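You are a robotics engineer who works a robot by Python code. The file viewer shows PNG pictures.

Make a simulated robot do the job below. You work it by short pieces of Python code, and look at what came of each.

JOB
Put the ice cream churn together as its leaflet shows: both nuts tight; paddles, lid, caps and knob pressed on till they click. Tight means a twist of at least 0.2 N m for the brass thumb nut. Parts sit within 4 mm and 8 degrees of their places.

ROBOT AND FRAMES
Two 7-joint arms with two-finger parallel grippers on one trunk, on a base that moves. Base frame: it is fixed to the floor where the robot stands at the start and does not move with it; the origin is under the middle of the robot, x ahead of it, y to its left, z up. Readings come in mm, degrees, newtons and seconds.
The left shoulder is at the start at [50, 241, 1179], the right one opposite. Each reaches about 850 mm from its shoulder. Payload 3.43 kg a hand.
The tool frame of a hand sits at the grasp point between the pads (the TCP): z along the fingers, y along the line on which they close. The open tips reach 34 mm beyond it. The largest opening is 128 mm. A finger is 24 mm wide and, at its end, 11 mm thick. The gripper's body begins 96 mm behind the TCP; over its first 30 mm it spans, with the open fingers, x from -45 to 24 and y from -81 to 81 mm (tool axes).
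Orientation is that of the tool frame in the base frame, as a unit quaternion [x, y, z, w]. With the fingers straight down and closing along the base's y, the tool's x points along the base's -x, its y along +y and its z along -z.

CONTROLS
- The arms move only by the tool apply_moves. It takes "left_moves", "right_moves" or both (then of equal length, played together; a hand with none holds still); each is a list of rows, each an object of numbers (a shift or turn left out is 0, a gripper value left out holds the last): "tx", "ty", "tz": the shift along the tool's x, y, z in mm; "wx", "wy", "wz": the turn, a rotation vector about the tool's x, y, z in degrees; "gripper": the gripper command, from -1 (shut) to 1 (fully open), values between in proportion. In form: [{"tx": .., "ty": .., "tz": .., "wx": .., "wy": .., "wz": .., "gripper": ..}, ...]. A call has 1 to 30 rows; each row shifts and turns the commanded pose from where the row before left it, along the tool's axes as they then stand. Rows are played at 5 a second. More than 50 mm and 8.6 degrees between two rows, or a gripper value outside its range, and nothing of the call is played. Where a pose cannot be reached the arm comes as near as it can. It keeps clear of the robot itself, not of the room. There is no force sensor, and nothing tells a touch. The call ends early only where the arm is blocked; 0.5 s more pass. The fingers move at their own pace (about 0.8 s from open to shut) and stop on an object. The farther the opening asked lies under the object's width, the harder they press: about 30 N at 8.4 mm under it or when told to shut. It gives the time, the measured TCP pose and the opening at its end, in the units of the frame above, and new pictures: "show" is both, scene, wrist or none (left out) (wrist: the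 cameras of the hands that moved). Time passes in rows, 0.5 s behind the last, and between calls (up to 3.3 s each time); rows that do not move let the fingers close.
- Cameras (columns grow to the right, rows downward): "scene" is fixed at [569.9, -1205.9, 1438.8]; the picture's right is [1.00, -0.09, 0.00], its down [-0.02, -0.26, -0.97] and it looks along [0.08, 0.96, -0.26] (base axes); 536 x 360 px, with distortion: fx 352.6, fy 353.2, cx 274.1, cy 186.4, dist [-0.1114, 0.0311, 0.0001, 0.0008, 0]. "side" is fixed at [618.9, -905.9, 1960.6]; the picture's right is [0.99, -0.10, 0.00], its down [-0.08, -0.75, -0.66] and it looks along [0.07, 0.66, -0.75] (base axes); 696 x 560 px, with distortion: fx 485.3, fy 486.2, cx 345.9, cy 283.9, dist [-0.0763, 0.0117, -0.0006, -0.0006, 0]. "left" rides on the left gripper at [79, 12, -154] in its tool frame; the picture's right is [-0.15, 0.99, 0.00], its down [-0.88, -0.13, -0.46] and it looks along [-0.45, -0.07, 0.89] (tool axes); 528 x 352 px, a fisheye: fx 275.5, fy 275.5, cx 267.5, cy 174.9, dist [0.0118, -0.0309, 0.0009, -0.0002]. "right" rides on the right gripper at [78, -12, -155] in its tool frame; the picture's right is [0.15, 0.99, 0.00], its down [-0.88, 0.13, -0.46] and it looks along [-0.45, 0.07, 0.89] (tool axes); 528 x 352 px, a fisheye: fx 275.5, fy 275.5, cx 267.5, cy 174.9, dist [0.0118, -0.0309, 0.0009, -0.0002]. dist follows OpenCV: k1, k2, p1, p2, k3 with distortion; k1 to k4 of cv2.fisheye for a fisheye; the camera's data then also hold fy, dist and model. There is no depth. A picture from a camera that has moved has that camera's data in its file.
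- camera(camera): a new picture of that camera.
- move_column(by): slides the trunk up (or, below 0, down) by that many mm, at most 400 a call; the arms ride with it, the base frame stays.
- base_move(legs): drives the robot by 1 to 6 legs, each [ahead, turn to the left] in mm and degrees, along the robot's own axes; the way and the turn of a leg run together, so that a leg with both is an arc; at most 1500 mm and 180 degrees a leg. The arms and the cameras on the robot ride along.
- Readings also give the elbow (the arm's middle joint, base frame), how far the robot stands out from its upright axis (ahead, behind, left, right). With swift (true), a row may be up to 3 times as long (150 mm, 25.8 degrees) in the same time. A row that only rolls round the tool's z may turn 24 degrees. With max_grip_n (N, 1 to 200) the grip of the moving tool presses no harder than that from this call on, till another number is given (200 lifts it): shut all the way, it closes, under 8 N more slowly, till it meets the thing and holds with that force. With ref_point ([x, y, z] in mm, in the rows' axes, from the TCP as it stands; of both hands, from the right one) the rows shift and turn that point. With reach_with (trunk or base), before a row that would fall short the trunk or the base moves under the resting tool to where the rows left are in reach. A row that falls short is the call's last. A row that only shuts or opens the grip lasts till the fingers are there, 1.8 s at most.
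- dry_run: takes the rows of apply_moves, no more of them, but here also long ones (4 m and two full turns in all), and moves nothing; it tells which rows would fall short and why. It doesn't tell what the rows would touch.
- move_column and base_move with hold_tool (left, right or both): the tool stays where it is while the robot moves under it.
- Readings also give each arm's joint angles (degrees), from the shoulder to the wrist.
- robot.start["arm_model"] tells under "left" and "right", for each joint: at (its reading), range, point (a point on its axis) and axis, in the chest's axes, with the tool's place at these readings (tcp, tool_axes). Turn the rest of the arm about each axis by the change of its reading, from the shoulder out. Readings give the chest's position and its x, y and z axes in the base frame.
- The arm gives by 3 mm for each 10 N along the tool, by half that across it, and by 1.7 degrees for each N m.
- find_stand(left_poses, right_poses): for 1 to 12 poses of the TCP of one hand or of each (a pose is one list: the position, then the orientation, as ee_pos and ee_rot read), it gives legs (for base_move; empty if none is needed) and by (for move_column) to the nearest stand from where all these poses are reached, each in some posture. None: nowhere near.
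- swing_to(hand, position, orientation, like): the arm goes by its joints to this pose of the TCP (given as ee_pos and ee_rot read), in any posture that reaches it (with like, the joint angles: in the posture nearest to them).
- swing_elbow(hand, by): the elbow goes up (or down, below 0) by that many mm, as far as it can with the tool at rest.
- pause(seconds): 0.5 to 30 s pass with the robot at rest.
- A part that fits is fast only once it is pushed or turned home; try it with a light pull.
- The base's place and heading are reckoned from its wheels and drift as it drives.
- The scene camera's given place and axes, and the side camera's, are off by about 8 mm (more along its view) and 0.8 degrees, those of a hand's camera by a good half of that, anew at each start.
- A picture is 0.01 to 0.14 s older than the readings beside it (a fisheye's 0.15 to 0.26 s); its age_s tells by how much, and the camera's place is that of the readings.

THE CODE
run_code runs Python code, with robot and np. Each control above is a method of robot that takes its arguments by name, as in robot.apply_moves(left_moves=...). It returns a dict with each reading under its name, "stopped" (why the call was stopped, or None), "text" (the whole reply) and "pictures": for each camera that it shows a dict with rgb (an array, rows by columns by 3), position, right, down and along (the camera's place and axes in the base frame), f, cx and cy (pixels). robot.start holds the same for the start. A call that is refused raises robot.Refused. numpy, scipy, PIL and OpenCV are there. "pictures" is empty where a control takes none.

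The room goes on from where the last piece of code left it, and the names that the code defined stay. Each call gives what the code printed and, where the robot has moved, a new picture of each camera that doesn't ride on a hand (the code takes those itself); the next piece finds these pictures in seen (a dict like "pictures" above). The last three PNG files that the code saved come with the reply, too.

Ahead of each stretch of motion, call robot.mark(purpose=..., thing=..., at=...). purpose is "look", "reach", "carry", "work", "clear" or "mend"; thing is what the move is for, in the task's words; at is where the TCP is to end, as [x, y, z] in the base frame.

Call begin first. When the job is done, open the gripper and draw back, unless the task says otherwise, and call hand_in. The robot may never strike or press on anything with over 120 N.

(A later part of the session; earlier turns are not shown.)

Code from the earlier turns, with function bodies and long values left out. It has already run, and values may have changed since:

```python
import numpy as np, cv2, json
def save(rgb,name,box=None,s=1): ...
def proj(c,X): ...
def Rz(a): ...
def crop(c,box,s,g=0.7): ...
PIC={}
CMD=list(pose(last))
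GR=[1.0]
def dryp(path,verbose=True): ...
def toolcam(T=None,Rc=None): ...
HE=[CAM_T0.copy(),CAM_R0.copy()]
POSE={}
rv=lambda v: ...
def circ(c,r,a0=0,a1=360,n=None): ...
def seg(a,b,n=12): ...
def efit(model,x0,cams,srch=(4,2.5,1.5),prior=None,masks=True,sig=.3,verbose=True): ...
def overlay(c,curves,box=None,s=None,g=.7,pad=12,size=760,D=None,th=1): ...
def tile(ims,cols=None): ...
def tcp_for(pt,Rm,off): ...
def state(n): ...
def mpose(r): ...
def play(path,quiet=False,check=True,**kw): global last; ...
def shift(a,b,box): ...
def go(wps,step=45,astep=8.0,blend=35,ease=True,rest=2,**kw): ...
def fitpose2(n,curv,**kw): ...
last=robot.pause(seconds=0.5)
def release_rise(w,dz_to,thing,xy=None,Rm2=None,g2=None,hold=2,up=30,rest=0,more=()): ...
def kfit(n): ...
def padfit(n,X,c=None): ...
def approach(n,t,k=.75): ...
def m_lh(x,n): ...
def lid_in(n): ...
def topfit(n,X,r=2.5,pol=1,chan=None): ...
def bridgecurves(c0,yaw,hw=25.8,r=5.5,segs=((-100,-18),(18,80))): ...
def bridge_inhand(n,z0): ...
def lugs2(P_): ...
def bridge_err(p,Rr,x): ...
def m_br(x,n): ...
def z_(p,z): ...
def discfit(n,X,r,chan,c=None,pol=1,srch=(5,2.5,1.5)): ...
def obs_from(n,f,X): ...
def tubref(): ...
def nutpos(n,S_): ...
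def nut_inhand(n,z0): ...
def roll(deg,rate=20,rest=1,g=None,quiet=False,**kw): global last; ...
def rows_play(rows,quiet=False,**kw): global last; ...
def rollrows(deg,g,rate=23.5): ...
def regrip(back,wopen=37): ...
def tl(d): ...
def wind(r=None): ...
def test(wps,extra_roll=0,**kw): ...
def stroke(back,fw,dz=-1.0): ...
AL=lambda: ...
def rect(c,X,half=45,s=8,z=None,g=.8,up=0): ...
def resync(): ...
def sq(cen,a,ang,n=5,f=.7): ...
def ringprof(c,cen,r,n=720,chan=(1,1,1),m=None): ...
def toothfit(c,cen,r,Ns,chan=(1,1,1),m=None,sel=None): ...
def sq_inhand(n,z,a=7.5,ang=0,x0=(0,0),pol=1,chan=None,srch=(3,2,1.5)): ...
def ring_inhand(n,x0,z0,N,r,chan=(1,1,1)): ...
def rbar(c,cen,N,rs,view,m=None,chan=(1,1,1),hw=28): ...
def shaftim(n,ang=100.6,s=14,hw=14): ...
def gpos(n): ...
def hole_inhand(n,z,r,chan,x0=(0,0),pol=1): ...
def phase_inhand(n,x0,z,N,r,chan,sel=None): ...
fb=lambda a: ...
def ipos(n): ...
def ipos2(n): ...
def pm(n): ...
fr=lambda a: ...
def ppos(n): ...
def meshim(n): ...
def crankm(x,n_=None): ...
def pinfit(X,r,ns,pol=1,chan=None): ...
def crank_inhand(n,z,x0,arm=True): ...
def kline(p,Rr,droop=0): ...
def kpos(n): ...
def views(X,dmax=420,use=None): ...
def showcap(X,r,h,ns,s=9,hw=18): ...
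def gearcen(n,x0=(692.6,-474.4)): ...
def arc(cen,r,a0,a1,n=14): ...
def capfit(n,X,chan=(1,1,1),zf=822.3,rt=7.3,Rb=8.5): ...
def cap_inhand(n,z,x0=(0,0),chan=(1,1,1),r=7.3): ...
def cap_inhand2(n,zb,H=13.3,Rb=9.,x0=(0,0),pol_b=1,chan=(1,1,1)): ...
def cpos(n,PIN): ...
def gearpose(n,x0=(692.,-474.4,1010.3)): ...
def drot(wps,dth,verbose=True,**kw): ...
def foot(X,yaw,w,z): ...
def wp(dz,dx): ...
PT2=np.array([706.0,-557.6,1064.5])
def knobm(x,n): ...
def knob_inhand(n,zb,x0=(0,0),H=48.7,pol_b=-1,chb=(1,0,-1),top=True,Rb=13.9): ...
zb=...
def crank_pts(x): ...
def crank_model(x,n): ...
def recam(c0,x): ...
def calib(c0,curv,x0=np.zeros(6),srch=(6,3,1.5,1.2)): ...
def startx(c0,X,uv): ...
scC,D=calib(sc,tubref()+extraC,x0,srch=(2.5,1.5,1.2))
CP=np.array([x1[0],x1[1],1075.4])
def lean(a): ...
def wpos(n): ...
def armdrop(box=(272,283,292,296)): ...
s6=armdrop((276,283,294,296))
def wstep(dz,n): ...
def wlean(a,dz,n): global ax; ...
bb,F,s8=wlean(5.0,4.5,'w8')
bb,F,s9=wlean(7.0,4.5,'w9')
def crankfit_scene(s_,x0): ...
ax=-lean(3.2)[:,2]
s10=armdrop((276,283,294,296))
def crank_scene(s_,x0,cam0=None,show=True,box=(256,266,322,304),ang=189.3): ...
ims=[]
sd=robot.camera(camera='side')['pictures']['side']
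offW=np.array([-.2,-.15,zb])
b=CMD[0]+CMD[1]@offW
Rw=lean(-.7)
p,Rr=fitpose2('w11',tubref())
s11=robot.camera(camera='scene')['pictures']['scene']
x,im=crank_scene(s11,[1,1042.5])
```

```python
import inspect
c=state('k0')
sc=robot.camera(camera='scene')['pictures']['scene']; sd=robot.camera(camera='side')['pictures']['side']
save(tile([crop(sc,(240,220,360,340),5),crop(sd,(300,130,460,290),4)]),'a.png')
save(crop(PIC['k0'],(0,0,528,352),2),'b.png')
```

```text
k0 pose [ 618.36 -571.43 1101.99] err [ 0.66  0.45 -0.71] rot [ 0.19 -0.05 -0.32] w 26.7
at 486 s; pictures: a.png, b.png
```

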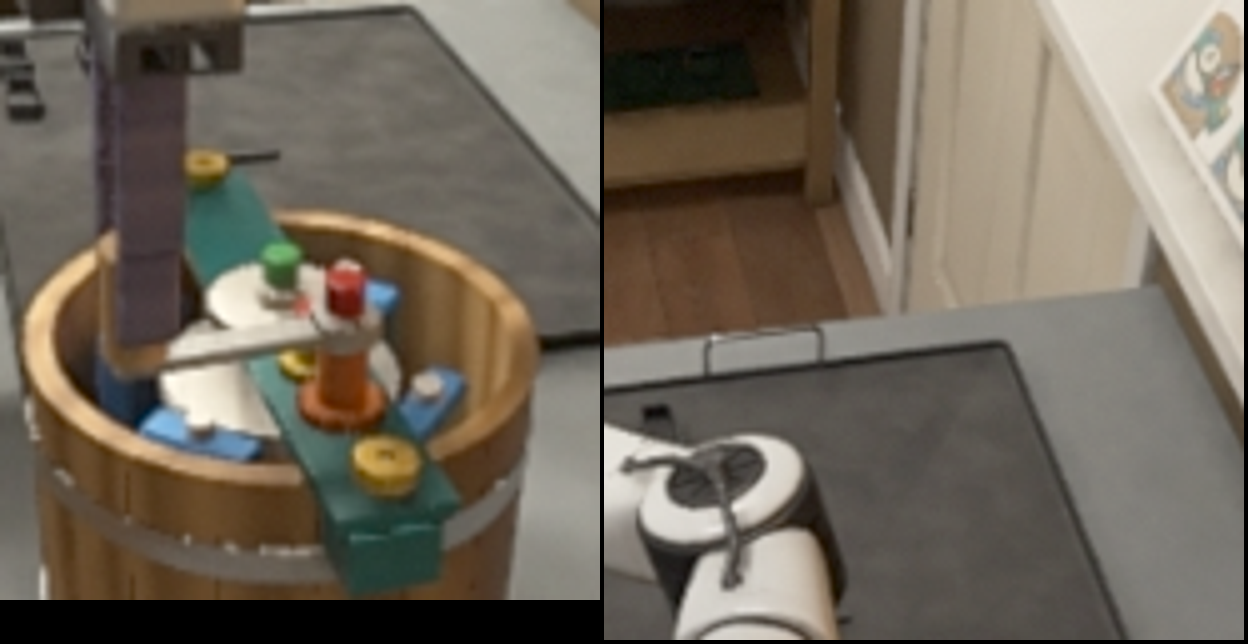

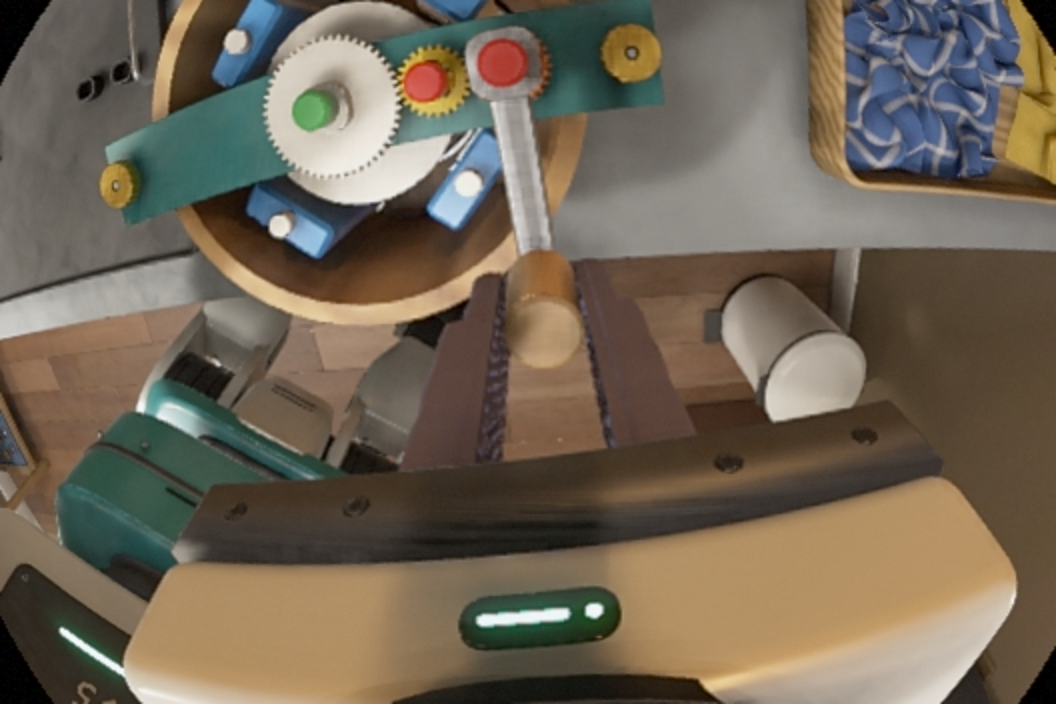

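```python
A=np.array([705.7,-557.6,0.]);ANG=[189.2]
p,Rr=fitpose2('k0',tubref());b=p+Rr@offW;print(b,np.hypot(*(b-A)[:2]),p-CMD[0])
def swing(a1,corr=(0,0,0),da=7.,rest=2,tail=None):
    d=a1-ANG[0];n=int(np.ceil(abs(d)/da))+1;w=np.ones(n);w[0]=.5;w[-1]=.4
    s=np.cumsum(w)/w.sum();p0,R0_=CMD[0].copy(),CMD[1].copy()
    path=[(A+Rz(d*f)@(p0-A)+f*np.array(corr,float),Rz(d*f)@R0_,GR[0]) for f in s]
    r=play(path+[path[-1]]*rest);ANG[0]=a1;return r
def kstate(n,ref='k0'):
    c=state(n);p,Rr=fitpose2(n,tubref());b=p+Rr@offW;v=(b-A)[:2];a=np.degrees(np.arctan2(v[1],v[0]))%360
    print('   knob bottom',b,'radius %.2f angle %.2f'%(np.hypot(*v),a),'true-cmd',p-CMD[0],'lean %.2f side %.2f'%(np.degrees(np.arcsin(-Rr[:,2]@(Rz(a)@[1,0,0]))),np.degrees(np.arcsin(-Rr[:,2]@(Rz(a)@[0,1,0])))))
    print('   px shift: red cap',shift(PIC[ref]['rgb'],c['rgb'],(237,18,266,45)),'knob',shift(PIC[ref]['rgb'],c['rgb'],(256,150,290,186)))
    return b
# check the whole swing first
full=[(A+Rz(-90*f)@(CMD[0]-A),Rz(-90*f)@CMD[1],GR[0]) for f in np.linspace(0,1,15)[1:]]
print(dryp(full))
robot.mark(purpose='work',thing='crank with the wooden knob: turn it over the green cap to back it up for the press',at=[692,-469,1103])
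swing(159.2)
b=kstate('k1')
save(tile([crop(PIC['k0'],(100,0,400,220),2),crop(PIC['k1'],(100,0,400,220),2)]),'b.png')
```

```text
k0 pose fix [-0.19 -0.63  0.81 -0.01 -0.02 -0.11] n 172 med px 0.18
[ 617.36 -571.87 1048.5 ] 89.48208688404503 [ 0.47 -0.18  0.1 ]
14 rows: every row is in reach
True
t 487.5  tcp [ 622.18 -524.56 1102.9 ] err [-0.17  1.4   0.2 ] rot [ 0.26  0.18 -0.16] w 26.7 yaw 158.8 q [109, -1, -85, 73, -72, 100, 88] elb [704, -237, 1283]
k1 pose [ 623.41 -525.01 1103.05] err [1.06 0.95 0.36] rot [ 0.23  0.13 -0.15] w 26.7
k1 pose fix [-0.2  -0.46 -0.25 -0.01 -0.04 -0.29] n 173 med px 0.19
   knob bottom [ 622.37 -524.82 1048.51] radius 89.54 angle 158.52 true-cmd [0.86 0.48 0.11] lean -0.86 side 0.16
   px shift: red cap [0.09 0.12] knob [-2.17 -0.79]
at 488 s; pictures: scene, side, b.png
```

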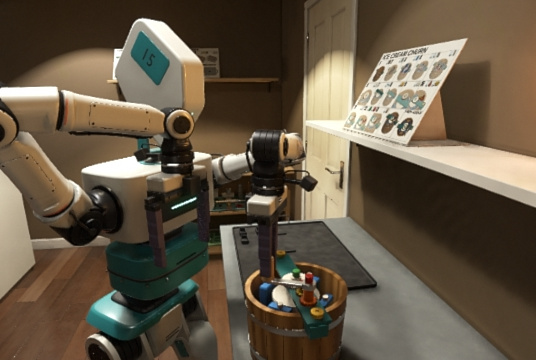

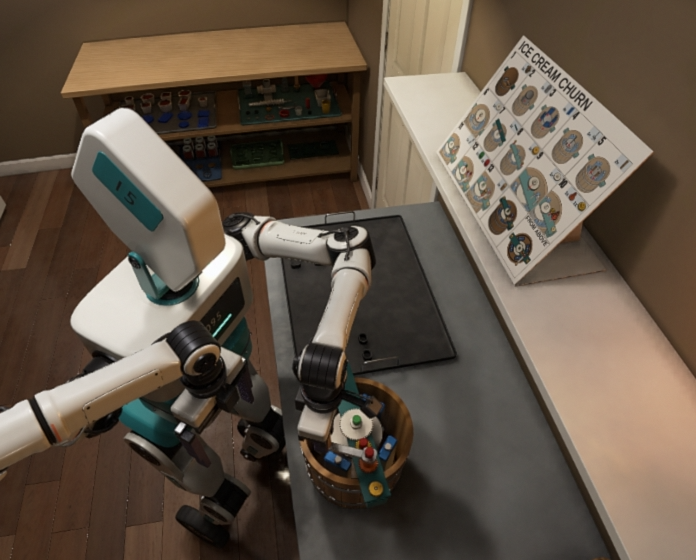

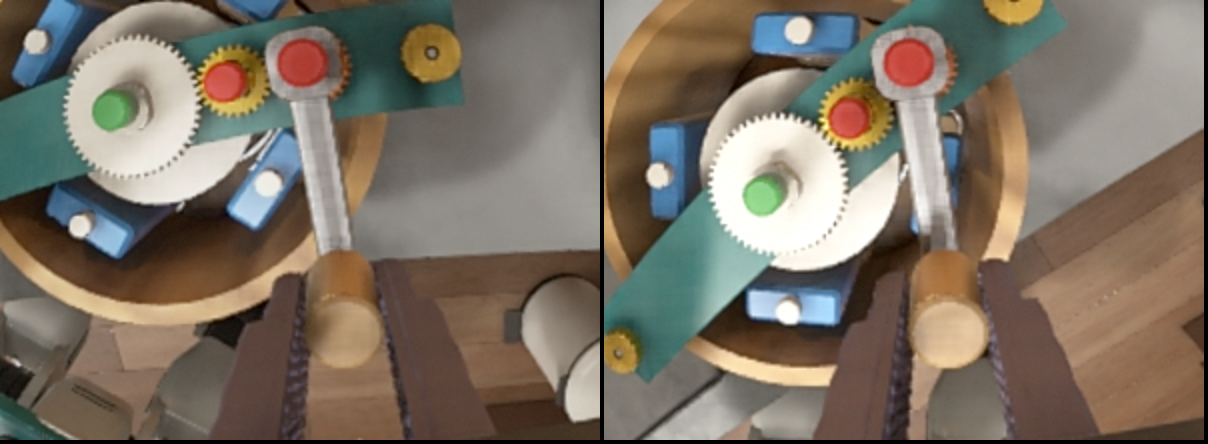

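```python
swing(100.0)
b=kstate('k2')
sc=robot.camera(camera='scene')['pictures']['scene']
save(tile([crop(PIC['k2'],(100,0,400,220),2),crop(sc,(260,240,340,320),6)]),'b.png')
```

```text
t 490.0  tcp [ 691.87 -468.62 1101.6 ] err [ 1.67  1.19 -1.1 ] rot [ 0.06 -0.3  -0.28] w 26.7 yaw 99.5 q [106, 12, -84, 81, -75, 102, 23] elb [743, -180, 1274]
k2 pose [ 692.21 -469.42 1101.97] err [ 2.    0.38 -0.72] rot [-0.05 -0.26 -0.27] w 26.7
k2 pose fix [-0.77 -0.01  0.32 -0.   -0.    0.02] n 148 med px 0.11
   knob bottom [ 691.68 -468.61 1047.99] radius 90.09 angle 98.95 true-cmd [ 1.24  0.38 -0.41] lean -0.60 side 0.24
   px shift: red cap [0.03 0.15] knob [-1.99  0.81]
at 490 s; pictures: scene, side, b.png
```

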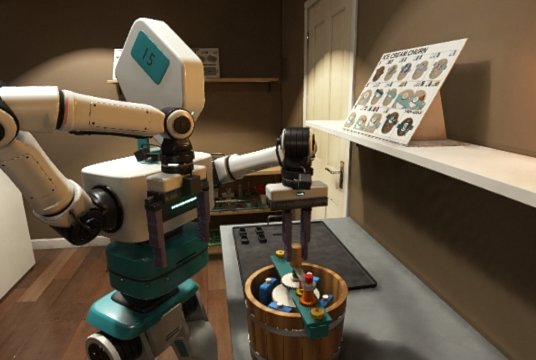

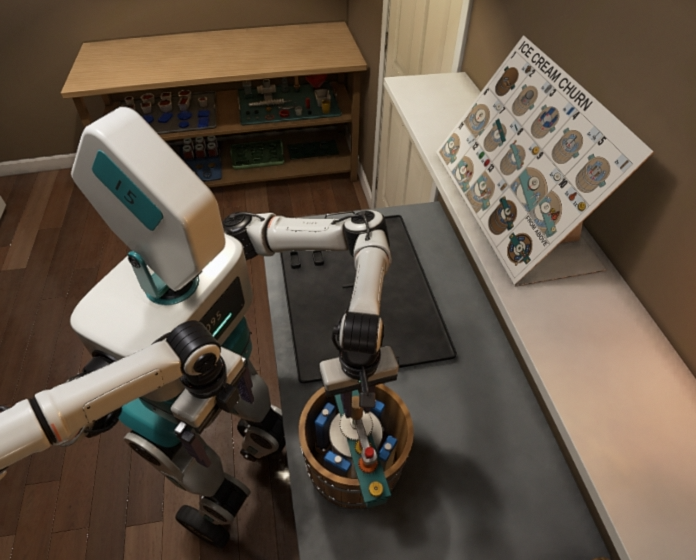

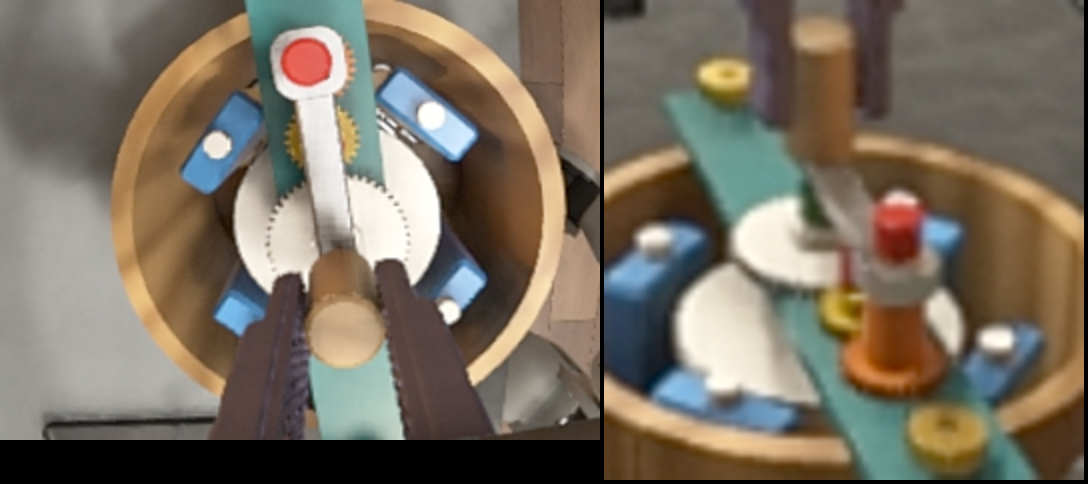

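```python
LEAN=[-0.7]
def wstep(dlean,dz,n,rest=2,dxy=(0,0)):
    b=CMD[0]+CMD[1]@offW;Rn_=rv(Rz(ANG[0])@[0,1,0]*dlean)@CMD[1];LEAN[0]+=dlean
    axw=-Rn_[:,2] if dlean==0 else np.array([0,0,1.])
    go([(tcp_for(b-dz*axw+[dxy[0],dxy[1],0],Rn_,offW),Rn_)],step=2.5,rest=rest,quiet=True)
    b=kstate(n);p,Rr=POSE[n];print('   force %.1f'%(((p-CMD[0])[2]+0.4)/.3),'reading z err %.2f'%(mpose(last)[0]-CMD[0])[2]);return b
robot.mark(purpose='work',thing='wooden knob: press it on till it clicks',at=[692,-467,1097])
b=wstep(2.8,3.6,'k3')
b=wstep(0,2.0,'k4')
sc=robot.camera(camera='scene')['pictures']['scene']
save(tile([crop(PIC['k4'],(100,0,400,220),2),crop(sc,(260,240,340,320),6)]),'b.png')
```

```text
k3 pose [ 691.56 -466.75 1100.04] err [1.82 0.44 0.96] rot [ 0.28  0.07 -0.23] w 26.7
k3 pose fix [-0.4  -0.69 -0.39 -0.01 -0.01 -0.02] n 146 med px 0.11
   knob bottom [ 691.55 -468.92 1045.37] radius 89.80 angle 99.07 true-cmd [ 1.41 -0.25  0.58] lean 1.82 side 0.01
   px shift: red cap [-1.34 -0.51] knob [-1.79  1.1 ]
   force 3.3 reading z err 0.73
k4 pose [ 691.86 -466.61 1099.87] err [2.11 0.66 2.79] rot [ 0.17  0.05 -0.16] w 26.7
k4 pose fix [-0.52 -0.62 -0.32 -0.   -0.02 -0.06] n 147 med px 0.12
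   knob bottom [ 691.76 -468.81 1045.27] radius 89.87 angle 98.92 true-cmd [1.58 0.03 2.48] lean 1.93 side 0.03
   px shift: red cap [-0.79 -0.46] knob [-1.81  1.11]
   force 9.6 reading z err 2.63
at 492 s; pictures: scene, side, b.png
```

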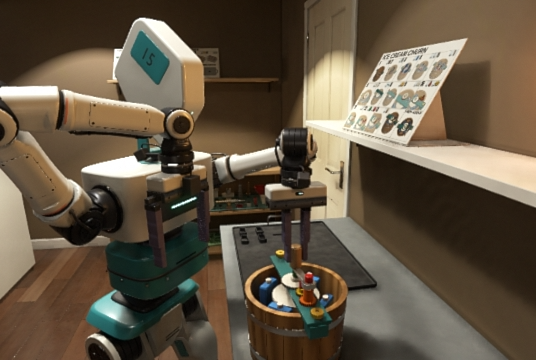

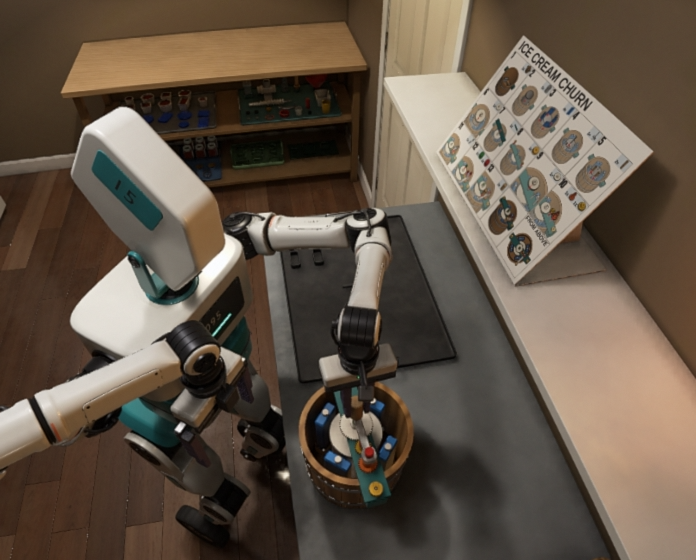

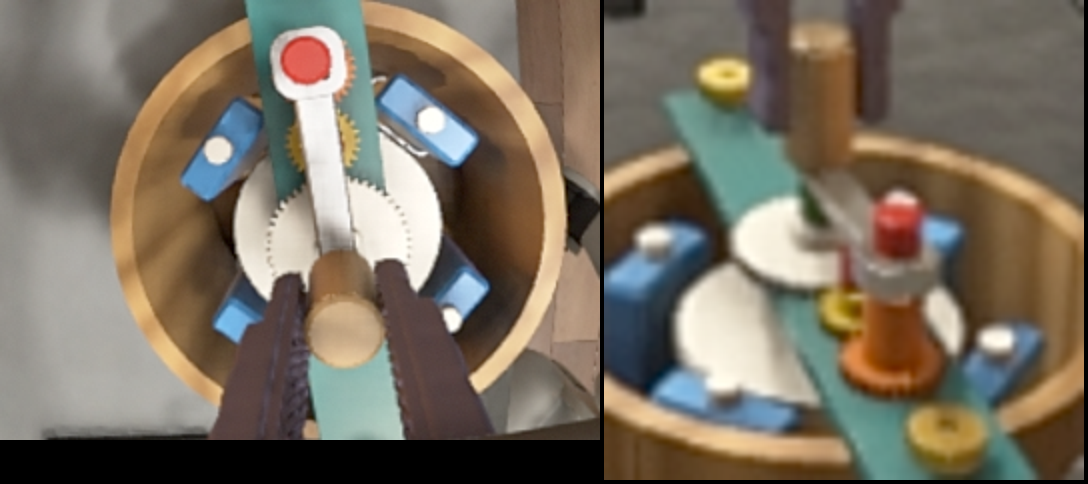

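```python
zs=[1045.27]
for i in range(3):
    b=wstep(0,2.0,'k%d'%(5+i));zs.append(b[2])
    if zs[-2]-zs[-1]>0.6: print('JUMP');
sc=robot.camera(camera='scene')['pictures']['scene']
save(tile([crop(PIC['k7'],(100,0,400,220),2),crop(sc,(260,240,340,320),6)]),'b.png')
```

```text
k5 pose [ 690.88 -467.48 1099.34] err [ 1.11 -0.14  4.26] rot [ 0.25 -0.05 -0.03] w 26.7
k5 pose fix [-0.26 -0.04  0.22 -0.   -0.02 -0.09] n 145 med px 0.11
   knob bottom [ 691.14 -469.02 1045.28] radius 89.77 angle 99.34 true-cmd [ 0.85 -0.18  4.48] lean 1.87 side 0.13
   px shift: red cap [-1.59 -0.33] knob [-1.82  1.13]
   force 16.3 reading z err 3.52
k6 pose [ 690.75 -467.57 1099.3 ] err [ 0.97 -0.17  6.22] rot [-0.05 -0.1  -0.08] w 26.7
k6 pose fix [-0.09  0.44  0.06  0.   -0.04 -0.1 ] n 146 med px 0.10
   knob bottom [ 691.24 -468.91 1045.08] radius 89.86 angle 99.26 true-cmd [0.88 0.28 6.28] lean 2.17 side 0.15
   px shift: red cap [-1.44 -0.21] knob [-1.77  1.21]
   force 22.3 reading z err 5.32
k7 pose [ 691.1  -467.26 1099.26] err [1.31 0.22 8.18] rot [-0.3  -0.2  -0.11] w 26.7
k7 pose fix [-0.47  0.44  0.01 -0.   -0.03 -0.07] n 146 med px 0.11
   knob bottom [ 691.3  -468.84 1045.  ] radius 89.92 angle 99.22 true-cmd [0.84 0.66 8.19] lean 2.43 side 0.20
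   px shift: red cap [-1.42 -0.05] knob [-1.78  1.15]
   force 28.6 reading z err 7.22
at 496 s; pictures: scene, side, b.png
```

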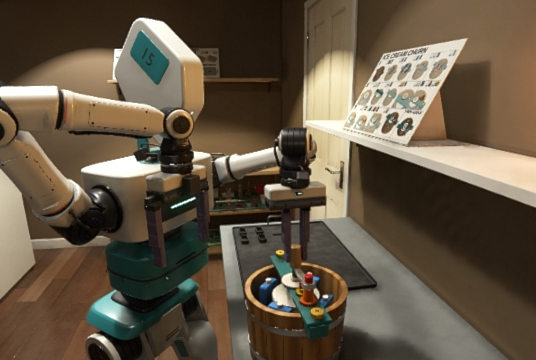

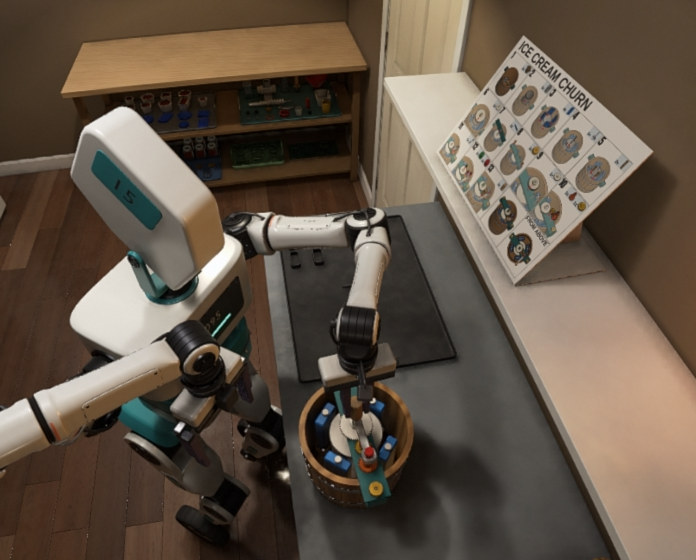

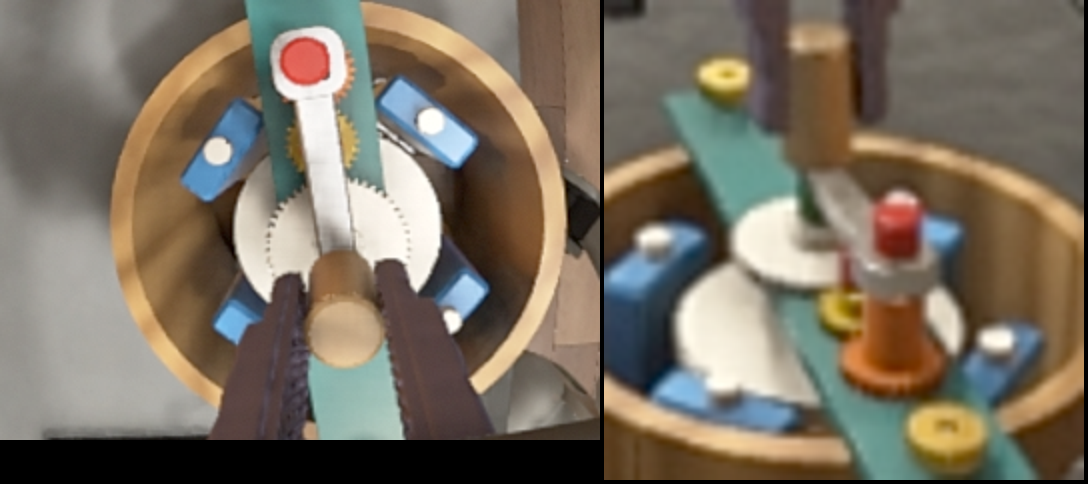

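```python
for i in range(3):
    b=wstep(0,2.0,'k%d'%(8+i));zs.append(b[2])
    if zs[-2]-zs[-1]>0.6: print('JUMP');break
n='k%d'%(8+i)
sc=robot.camera(camera='scene')['pictures']['scene']
save(tile([crop(PIC['k4'],(230,100,320,200),5),crop(PIC[n],(230,100,320,200),5),crop(sc,(270,240,330,300),7)]),'b.png')
```

```text
k8 pose [ 691.28 -467.32 1099.15] err [ 1.47  0.23 10.07] rot [-0.15 -0.15 -0.11] w 26.7
k8 pose fix [-0.55  0.12  0.06 -0.   -0.03 -0.08] n 147 med px 0.10
   knob bottom [ 691.35 -469.09 1044.94] radius 89.67 angle 99.21 true-cmd [ 0.92  0.35 10.13] lean 2.28 side 0.18
   px shift: red cap [-1.41 -0.04] knob [-1.8   1.14]
   force 35.1 reading z err 9.12
k9 pose [ 690.78 -467.55 1099.08] err [ 0.97  0.07 12.  ] rot [-0.51 -0.3  -0.06] w 26.7
k9 pose fix [-0.35  0.72 -0.35  0.   -0.03 -0.13] n 147 med px 0.11
   knob bottom [ 691.2  -469.05 1044.47] radius 89.73 angle 99.30 true-cmd [ 0.61  0.8  11.64] lean 2.66 side 0.26
   px shift: red cap [-2.19  0.24] knob [-1.76  1.23]
   force 40.1 reading z err 12.52
k10 pose [ 690.89 -468.09 1096.88] err [ 1.06 -0.39 11.8 ] rot [-0.48 -0.38 -0.16] w 26.7
k10 pose fix [-0.52  0.39  0.24 -0.   -0.02 -0.07] n 147 med px 0.11
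   knob bottom [ 691.2  -469.9  1042.87] radius 88.89 angle 99.39 true-cmd [ 0.55 -0.   12.04] lean 2.64 side 0.32
   px shift: red cap [-3.14  1.08] knob [-1.3   2.14]
   force 41.5 reading z err 11.32
JUMP
at 499 s; pictures: scene, side, b.png
```

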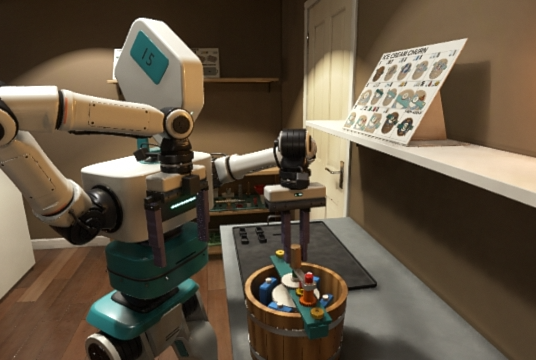

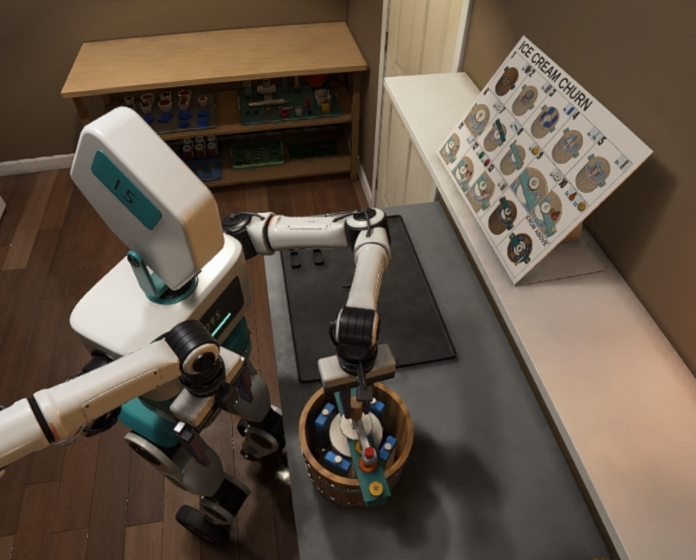

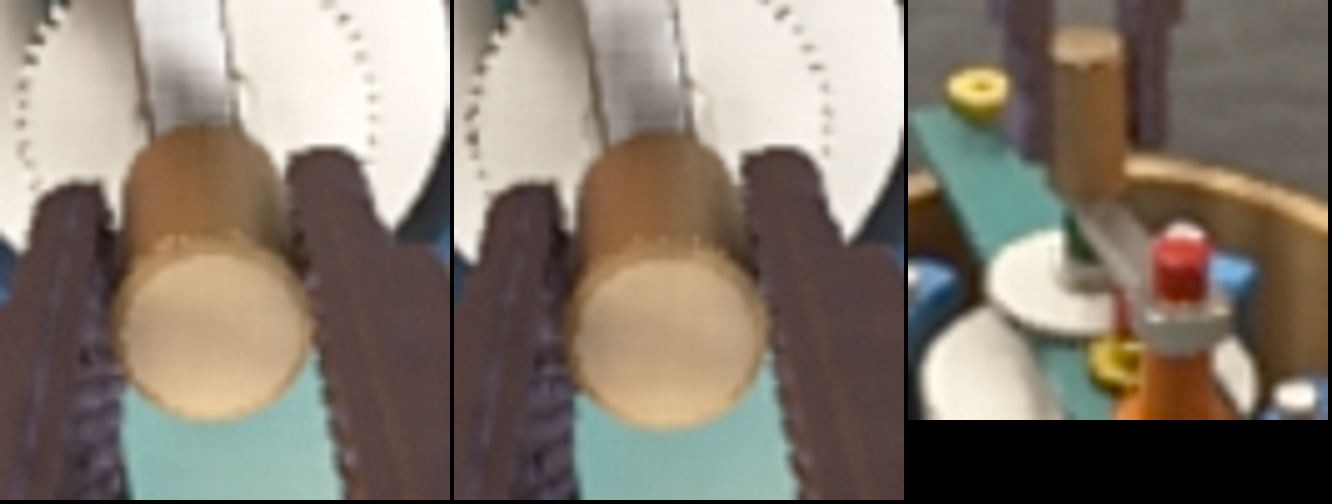

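```python
rc=robot.camera(camera='right')['pictures']['right']
print(rc['position'],rc['along'],proj(rc,np.array([691.,-469,1045])))
s12=robot.camera(camera='scene')['pictures']['scene']
print('cap vs s11',shift(s11['rgb'],s12['rgb'],(303,270,315,283)),'vs s6',shift(s6['rgb'],s12['rgb'],(303,270,315,283)),'nut',shift(s11['rgb'],s12['rgb'],(308,304,330,325)))
save(crop(rc,(0,0,528,352),2),'a.png')
save(tile([crop(s,(290,262,326,312),10) for s in (s6,s11,s12)]),'b.png')
```

```text
[ 375.2 -473.3 1303.4] [ 0.42 -0.18 -0.89] [358.41 272.04]
cap vs s11 [-0.25 -0.15] vs s6 [-0.18 -0.  ] nut [0.62 0.13]
at 499 s; pictures: a.png, b.png
```

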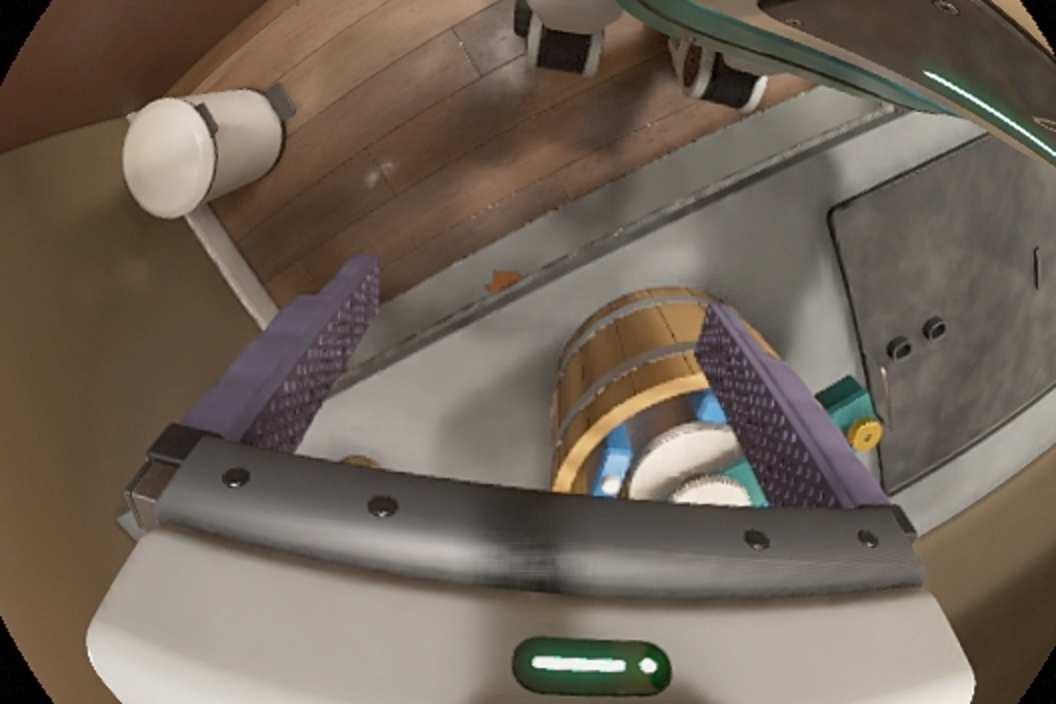

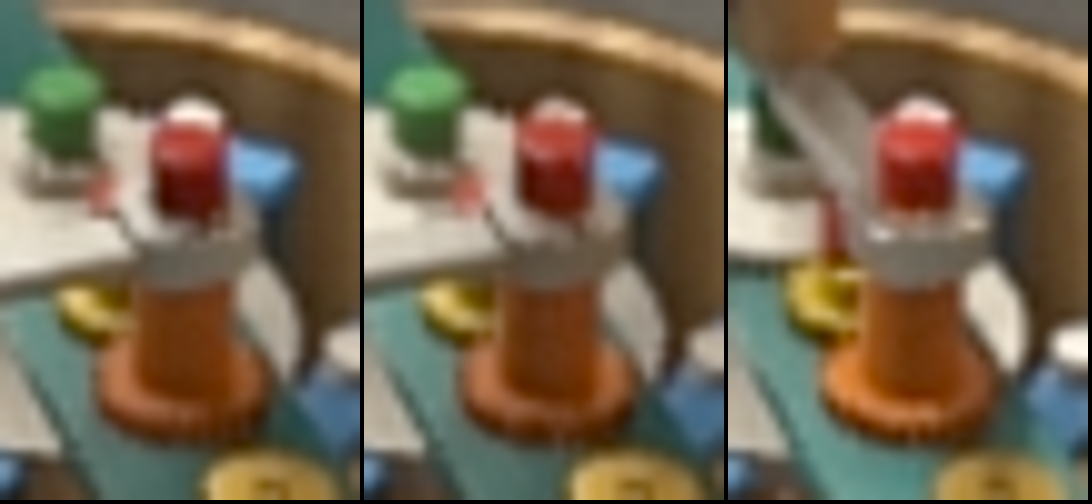

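```python
def sc_now(): return robot.camera(camera='scene')['pictures']['scene']
def capshift(a,b): print('   scene px cap',shift(a['rgb'],b['rgb'],(303,270,315,283)),'head',shift(a['rgb'],b['rgb'],(302,283,317,294)),'pinion',shift(a['rgb'],b['rgb'],(299,295,319,307)),'knob top',shift(a['rgb'],b['rgb'],(290,242,303,252)))
robot.mark(purpose='work',thing='wooden knob: light pull to check the click',at=[691,-468,1101])
b=CMD[0]+CMD[1]@offW;axw=-CMD[1][:,2]
go([(CMD[0]+12.0*axw,CMD[1])],step=6,rest=2,quiet=True)
b=kstate('k11');s13=sc_now();capshift(s12,s13)
b=wstep(0,-3.0,'k12');s14=sc_now();capshift(s13,s14)
save(tile([crop(s,(280,238,326,312),8) for s in (s12,s13,s14)]),'b.png')
save(tile([crop(PIC[n],(220,0,320,200),4) for n in('k4','k11','k12')]),'a.png')
```

```text
k11 pose [ 691.2  -468.1  1096.92] err [ 1.45 -0.83 -0.15] rot [-0.2  -0.15 -0.1 ] w 26.7
k11 pose fix [-0.46  0.27  0.4   0.01 -0.03 -0.12] n 144 med px 0.11
   knob bottom [ 691.37 -469.74 1043.05] radius 89.02 angle 99.27 true-cmd [ 0.99 -0.56  0.24] lean 2.31 side 0.16
   px shift: red cap [-2.64  1.27] knob [-1.08  2.27]
   scene px cap [-0.04  0.01] head [0.08 0.16] pinion [-0.06 -0.03] knob top [ 0.49 -0.12]
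k12 pose [ 691.6  -467.82 1099.59] err [ 1.87 -0.66 -0.48] rot [-0.04 -0.08 -0.1 ] w 26.7
k12 pose fix [-0.81  0.62  0.16  0.   -0.03 -0.1 ] n 147 med px 0.10
   knob bottom [ 691.35 -468.97 1045.48] radius 89.78 angle 99.20 true-cmd [ 1.06 -0.05 -0.32] lean 2.15 side 0.12
   px shift: red cap [-2.52  0.86] knob [-1.07  2.23]
   force 0.3 reading z err 0.23
   scene px cap [-0.05 -0.2 ] head [-0.18 -0.73] pinion [ 0.14 -0.02] knob top [-0.32 -0.85]
at 501 s; pictures: scene, side, b.png, a.png
```

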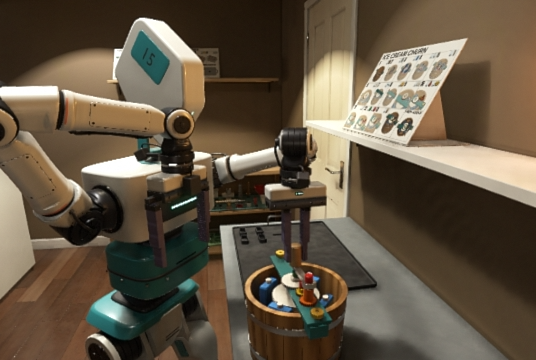

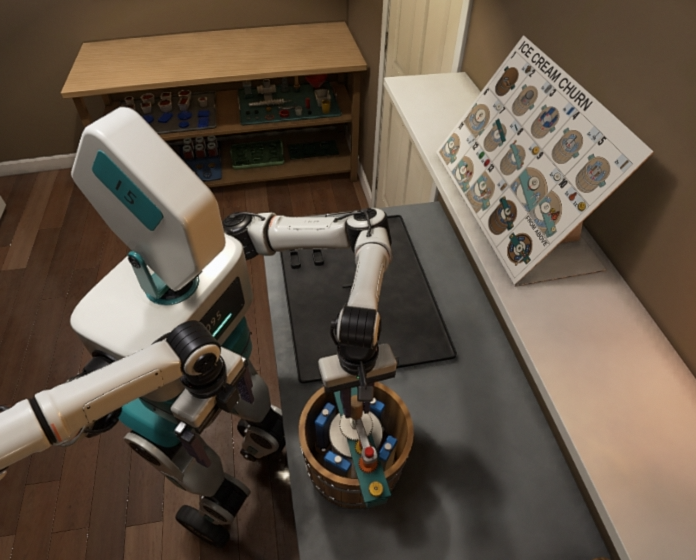

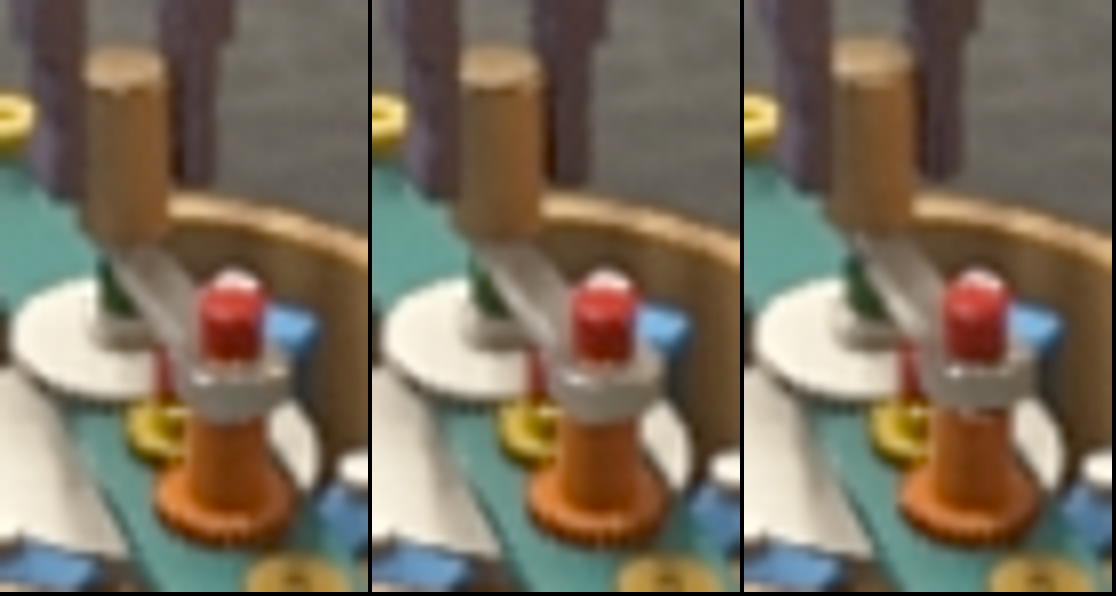

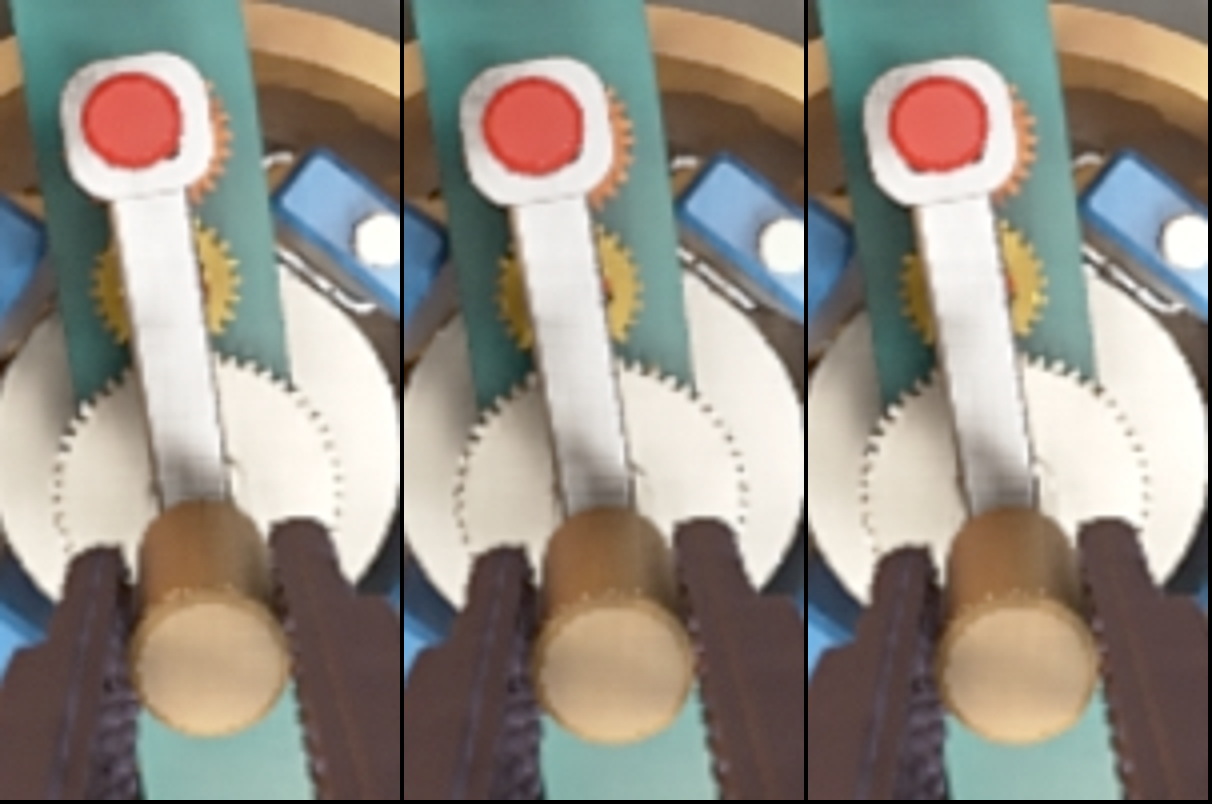

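```python
offW=np.array([offW[0],offW[1],52.0])
HZ=[1049.2]
def tilt(d,dzh=0.,n=None,da=2.5):
    # turn the hand about the crank head's centre; d>0 = end goes down
    pv=np.array([A[0],A[1],HZ[0]]);ax_=Rz(ANG[0]-.8)@[0,1,0];k=int(np.ceil(abs(d)/da))+1;w=np.ones(k);w[-1]=.4;s=np.cumsum(w)/w.sum()
    p0,R0_=CMD[0].copy(),CMD[1].copy()
    path=[(pv+rv(ax_*d*f)@(p0-pv)+[0,0,dzh*f],rv(ax_*d*f)@R0_,GR[0]) for f in s]
    play(path+[path[-1]]*2,quiet=True);HZ[0]+=dzh;LEAN[0]+=d
def armw(n):
    # width (px) of the crank arm's top face near the knob and near the head, and the head's width
    g=cv2.cvtColor(PIC[n]['rgb'],cv2.COLOR_RGB2GRAY).astype(float);return g
tilt(-7.5,-1.2)
b=kstate('k13');s15=sc_now();capshift(s13,s15)
save(tile([crop(s,(280,230,326,312),7) for s in (s13,s14,s15)]),'b.png')
save(tile([crop(PIC[n],(220,0,320,200),4) for n in('k11','k12','k13')]),'a.png')
```

```text
k13 pose [ 692.38 -474.59 1109.76] err [ 1.45 -0.1  -0.66] rot [-0.03  0.01 -0.14] w 26.7
k13 pose fix [ 0.07 -0.68  0.1  -0.01 -0.01 -0.08] n 152 med px 0.13
   knob bottom [ 691.82 -470.25 1058.11] radius 88.45 angle 99.03 true-cmd [ 1.52 -0.79 -0.56] lean -5.37 side 0.02
   px shift: red cap [-4.13  3.02] knob [-2.51  0.15]
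Traceback (most recent call last):
  File "code228", line 14, in <module>
    b=kstate('k13');s15=sc_now();capshift(s13,s15)
                                 ~~~~~~~~^^^^^^^^^
  File "code227", line 3, in capshift
    def capshift(a,b): print('   scene px cap',shift(a['rgb'],b['rgb'],(303,270,315,283)),'head',shift(a['rgb'],b['rgb'],(302,283,317,294)),'pinion',shift(a['rgb'],b['rgb'],(299,295,319,307)),'knob top',shift(a['rgb'],b['rgb'],(290,242,303,252)))
                                                                                                                                                                                                           ~~~~~^^^^^^^^^^^^^^^^^^^^^^^^^^^^^^^^^^^^^
  File "code35", line 6, in shift
    w=np.eye(2,3,dtype=np.float32);cv2.findTransformECC(A,B,w,cv2.MOTION_TRANSLATION,(3,100,1e-6));return w[:,2]
                                   ~~~~~~~~~~~~~~~~~~~~^^^^^^^^^^^^^^^^^^^^^^^^^^^^^^^^^^^^^^^^^^^
cv2.error: OpenCV(4.12.0) /io/opencv/modules/video/src/ecc.cpp:589: error: (-7:Iterations do not converge) The algorithm stopped before its convergence. The correlation is going to be minimized. Images may be uncorrelated or non-overlapped in function 'findTransformECC'
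at 503 s; pictures: scene, side
```

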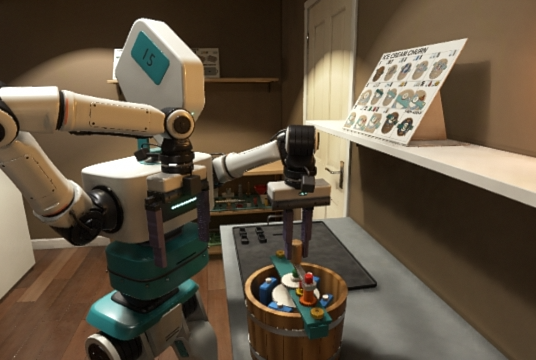

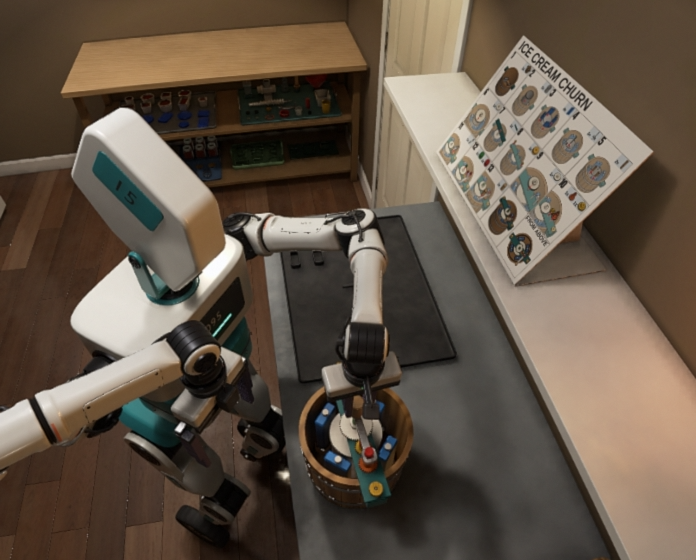

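```python
def capshift(a,b): print('   scene px cap',shift(a['rgb'],b['rgb'],(303,270,315,283)),'head',shift(a['rgb'],b['rgb'],(302,283,317,294)),'pinion',shift(a['rgb'],b['rgb'],(299,295,319,307)))
capshift(s13,s15)
save(tile([crop(s,(280,230,326,312),7) for s in (s13,s14,s15)]),'b.png')
save(tile([crop(PIC[n],(220,0,320,200),4) for n in('k11','k12','k13')]),'a.png')
```

```text
scene px cap [0.14 0.18] head [-0.07  0.03] pinion [ 0.21 -0.09]
at 503 s; pictures: b.png, a.png
```

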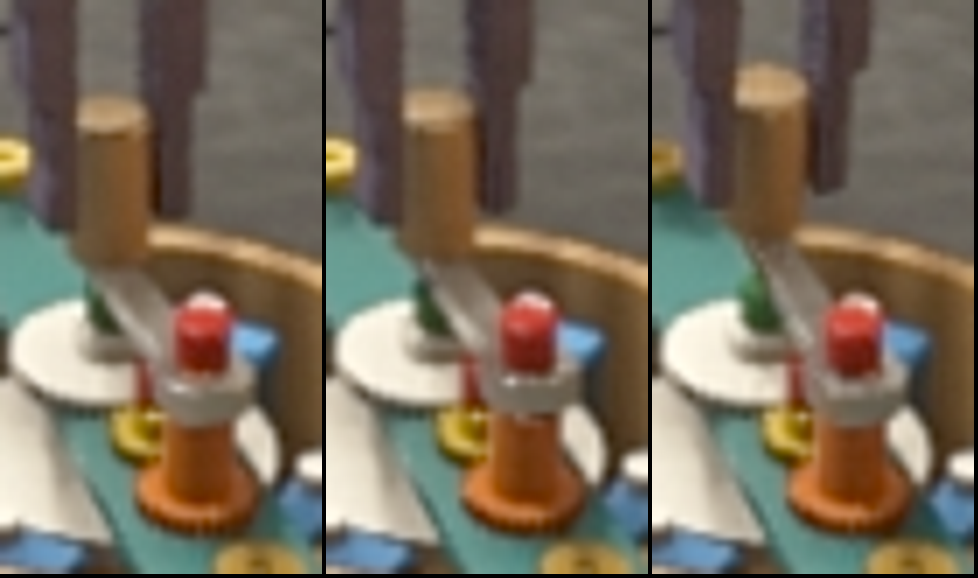

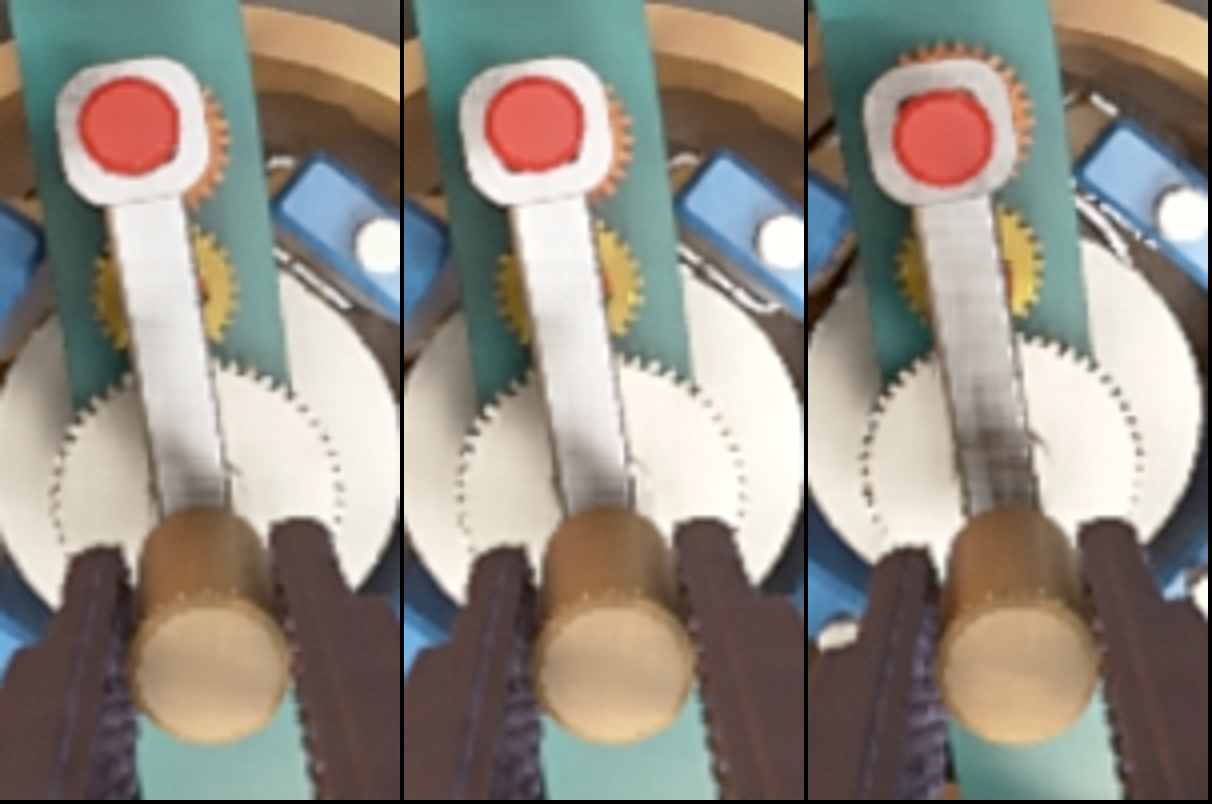

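```python
def headfit(n,x0=(90,0,40.,0,13.7),show=False):
    # crank head outline (rounded square) and arm edges in the tool frame
    tc=toolcam(*HE);tc['rgb']=PIC[n]['rgb']
    def m(x,n_):
        Q=Rz(x[3]);o=np.array([x[0],x[1],x[2]]);h=13.7
        S=[[[h,-7,0],[h,7,0]],[[-7,h,0],[7,h,0]],[[-7,-h,0],[7,-h,0]]]
        return [(seg(o+Q@a,o+Q@b,10),dict(pol=0,chan=(1,0,1))) for a,b in np.array(S,float)]
    x=efit(m,x0[:4],{n:tc},srch=(3,1.5,1.2),masks=False,verbose=False,prior=[10,10,20,5])
    return x,overlay(tc,[S for S,o in m(x,0)],pad=12,size=300,g=.8,D=efit.D[n])
def knobtop(n):
    tc=toolcam(*HE);tc['rgb']=PIC[n]['rgb']
    return discfit(n,(0,0,3.3),12,(1,1,1),c=tc,pol=-1,srch=(3,1.5,1.2))
go([(CMD[0]+[0,0,2.5],CMD[1])],step=2.5,rest=2,quiet=True)
b=kstate('k14');s16=sc_now();capshift(s15,s16)
ims=[]
for n in ('k2','k4','k11','k12','k13','k14'):
    x,im=headfit(n);y,im2=knobtop(n);print(n,x,y);ims.append(im)
save(tile([crop(s,(280,230,326,312),7) for s in (s15,s16)]+[tile(ims,2)]),'b.png')
save(tile([crop(PIC[n],(220,0,320,200),4) for n in('k13','k14')]),'a.png')
```

```text
k14 pose [ 692.36 -475.   1112.83] err [ 1.44 -0.51 -0.1 ] rot [-0.08  0.   -0.14] w 26.7
k14 pose fix [ 0.13 -0.24 -0.13  0.    0.01 -0.28] n 153 med px 0.14
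   knob bottom [ 691.87 -470.25 1060.94] radius 88.43 angle 99.00 true-cmd [ 1.57 -0.76 -0.22] lean -5.32 side 0.02
   px shift: red cap [-4.36  2.55] knob [-2.61  0.21]
   scene px cap [0.19 0.29] head [-0.13 -0.79] pinion [-0.09  0.02]
k2 [90.2   0.59 52.69  0.14] [-0.83 -0.02 11.81]
k4 [90.12  0.54 52.26  0.13] [-0.85  0.   11.84]
k11 [89.31 -0.44 52.31  0.37] [-1.93 -0.12 12.14]
k12 [89.31 -0.49 52.47  0.43] [-1.94 -0.13 12.15]
k13 [89.38 -0.56 53.76  0.11] [-1.79 -0.2  12.06]
k14 [89.37 -0.48 52.84  0.07] [-1.8  -0.2  12.05]
at 504 s; pictures: scene, side, b.png, a.png
```

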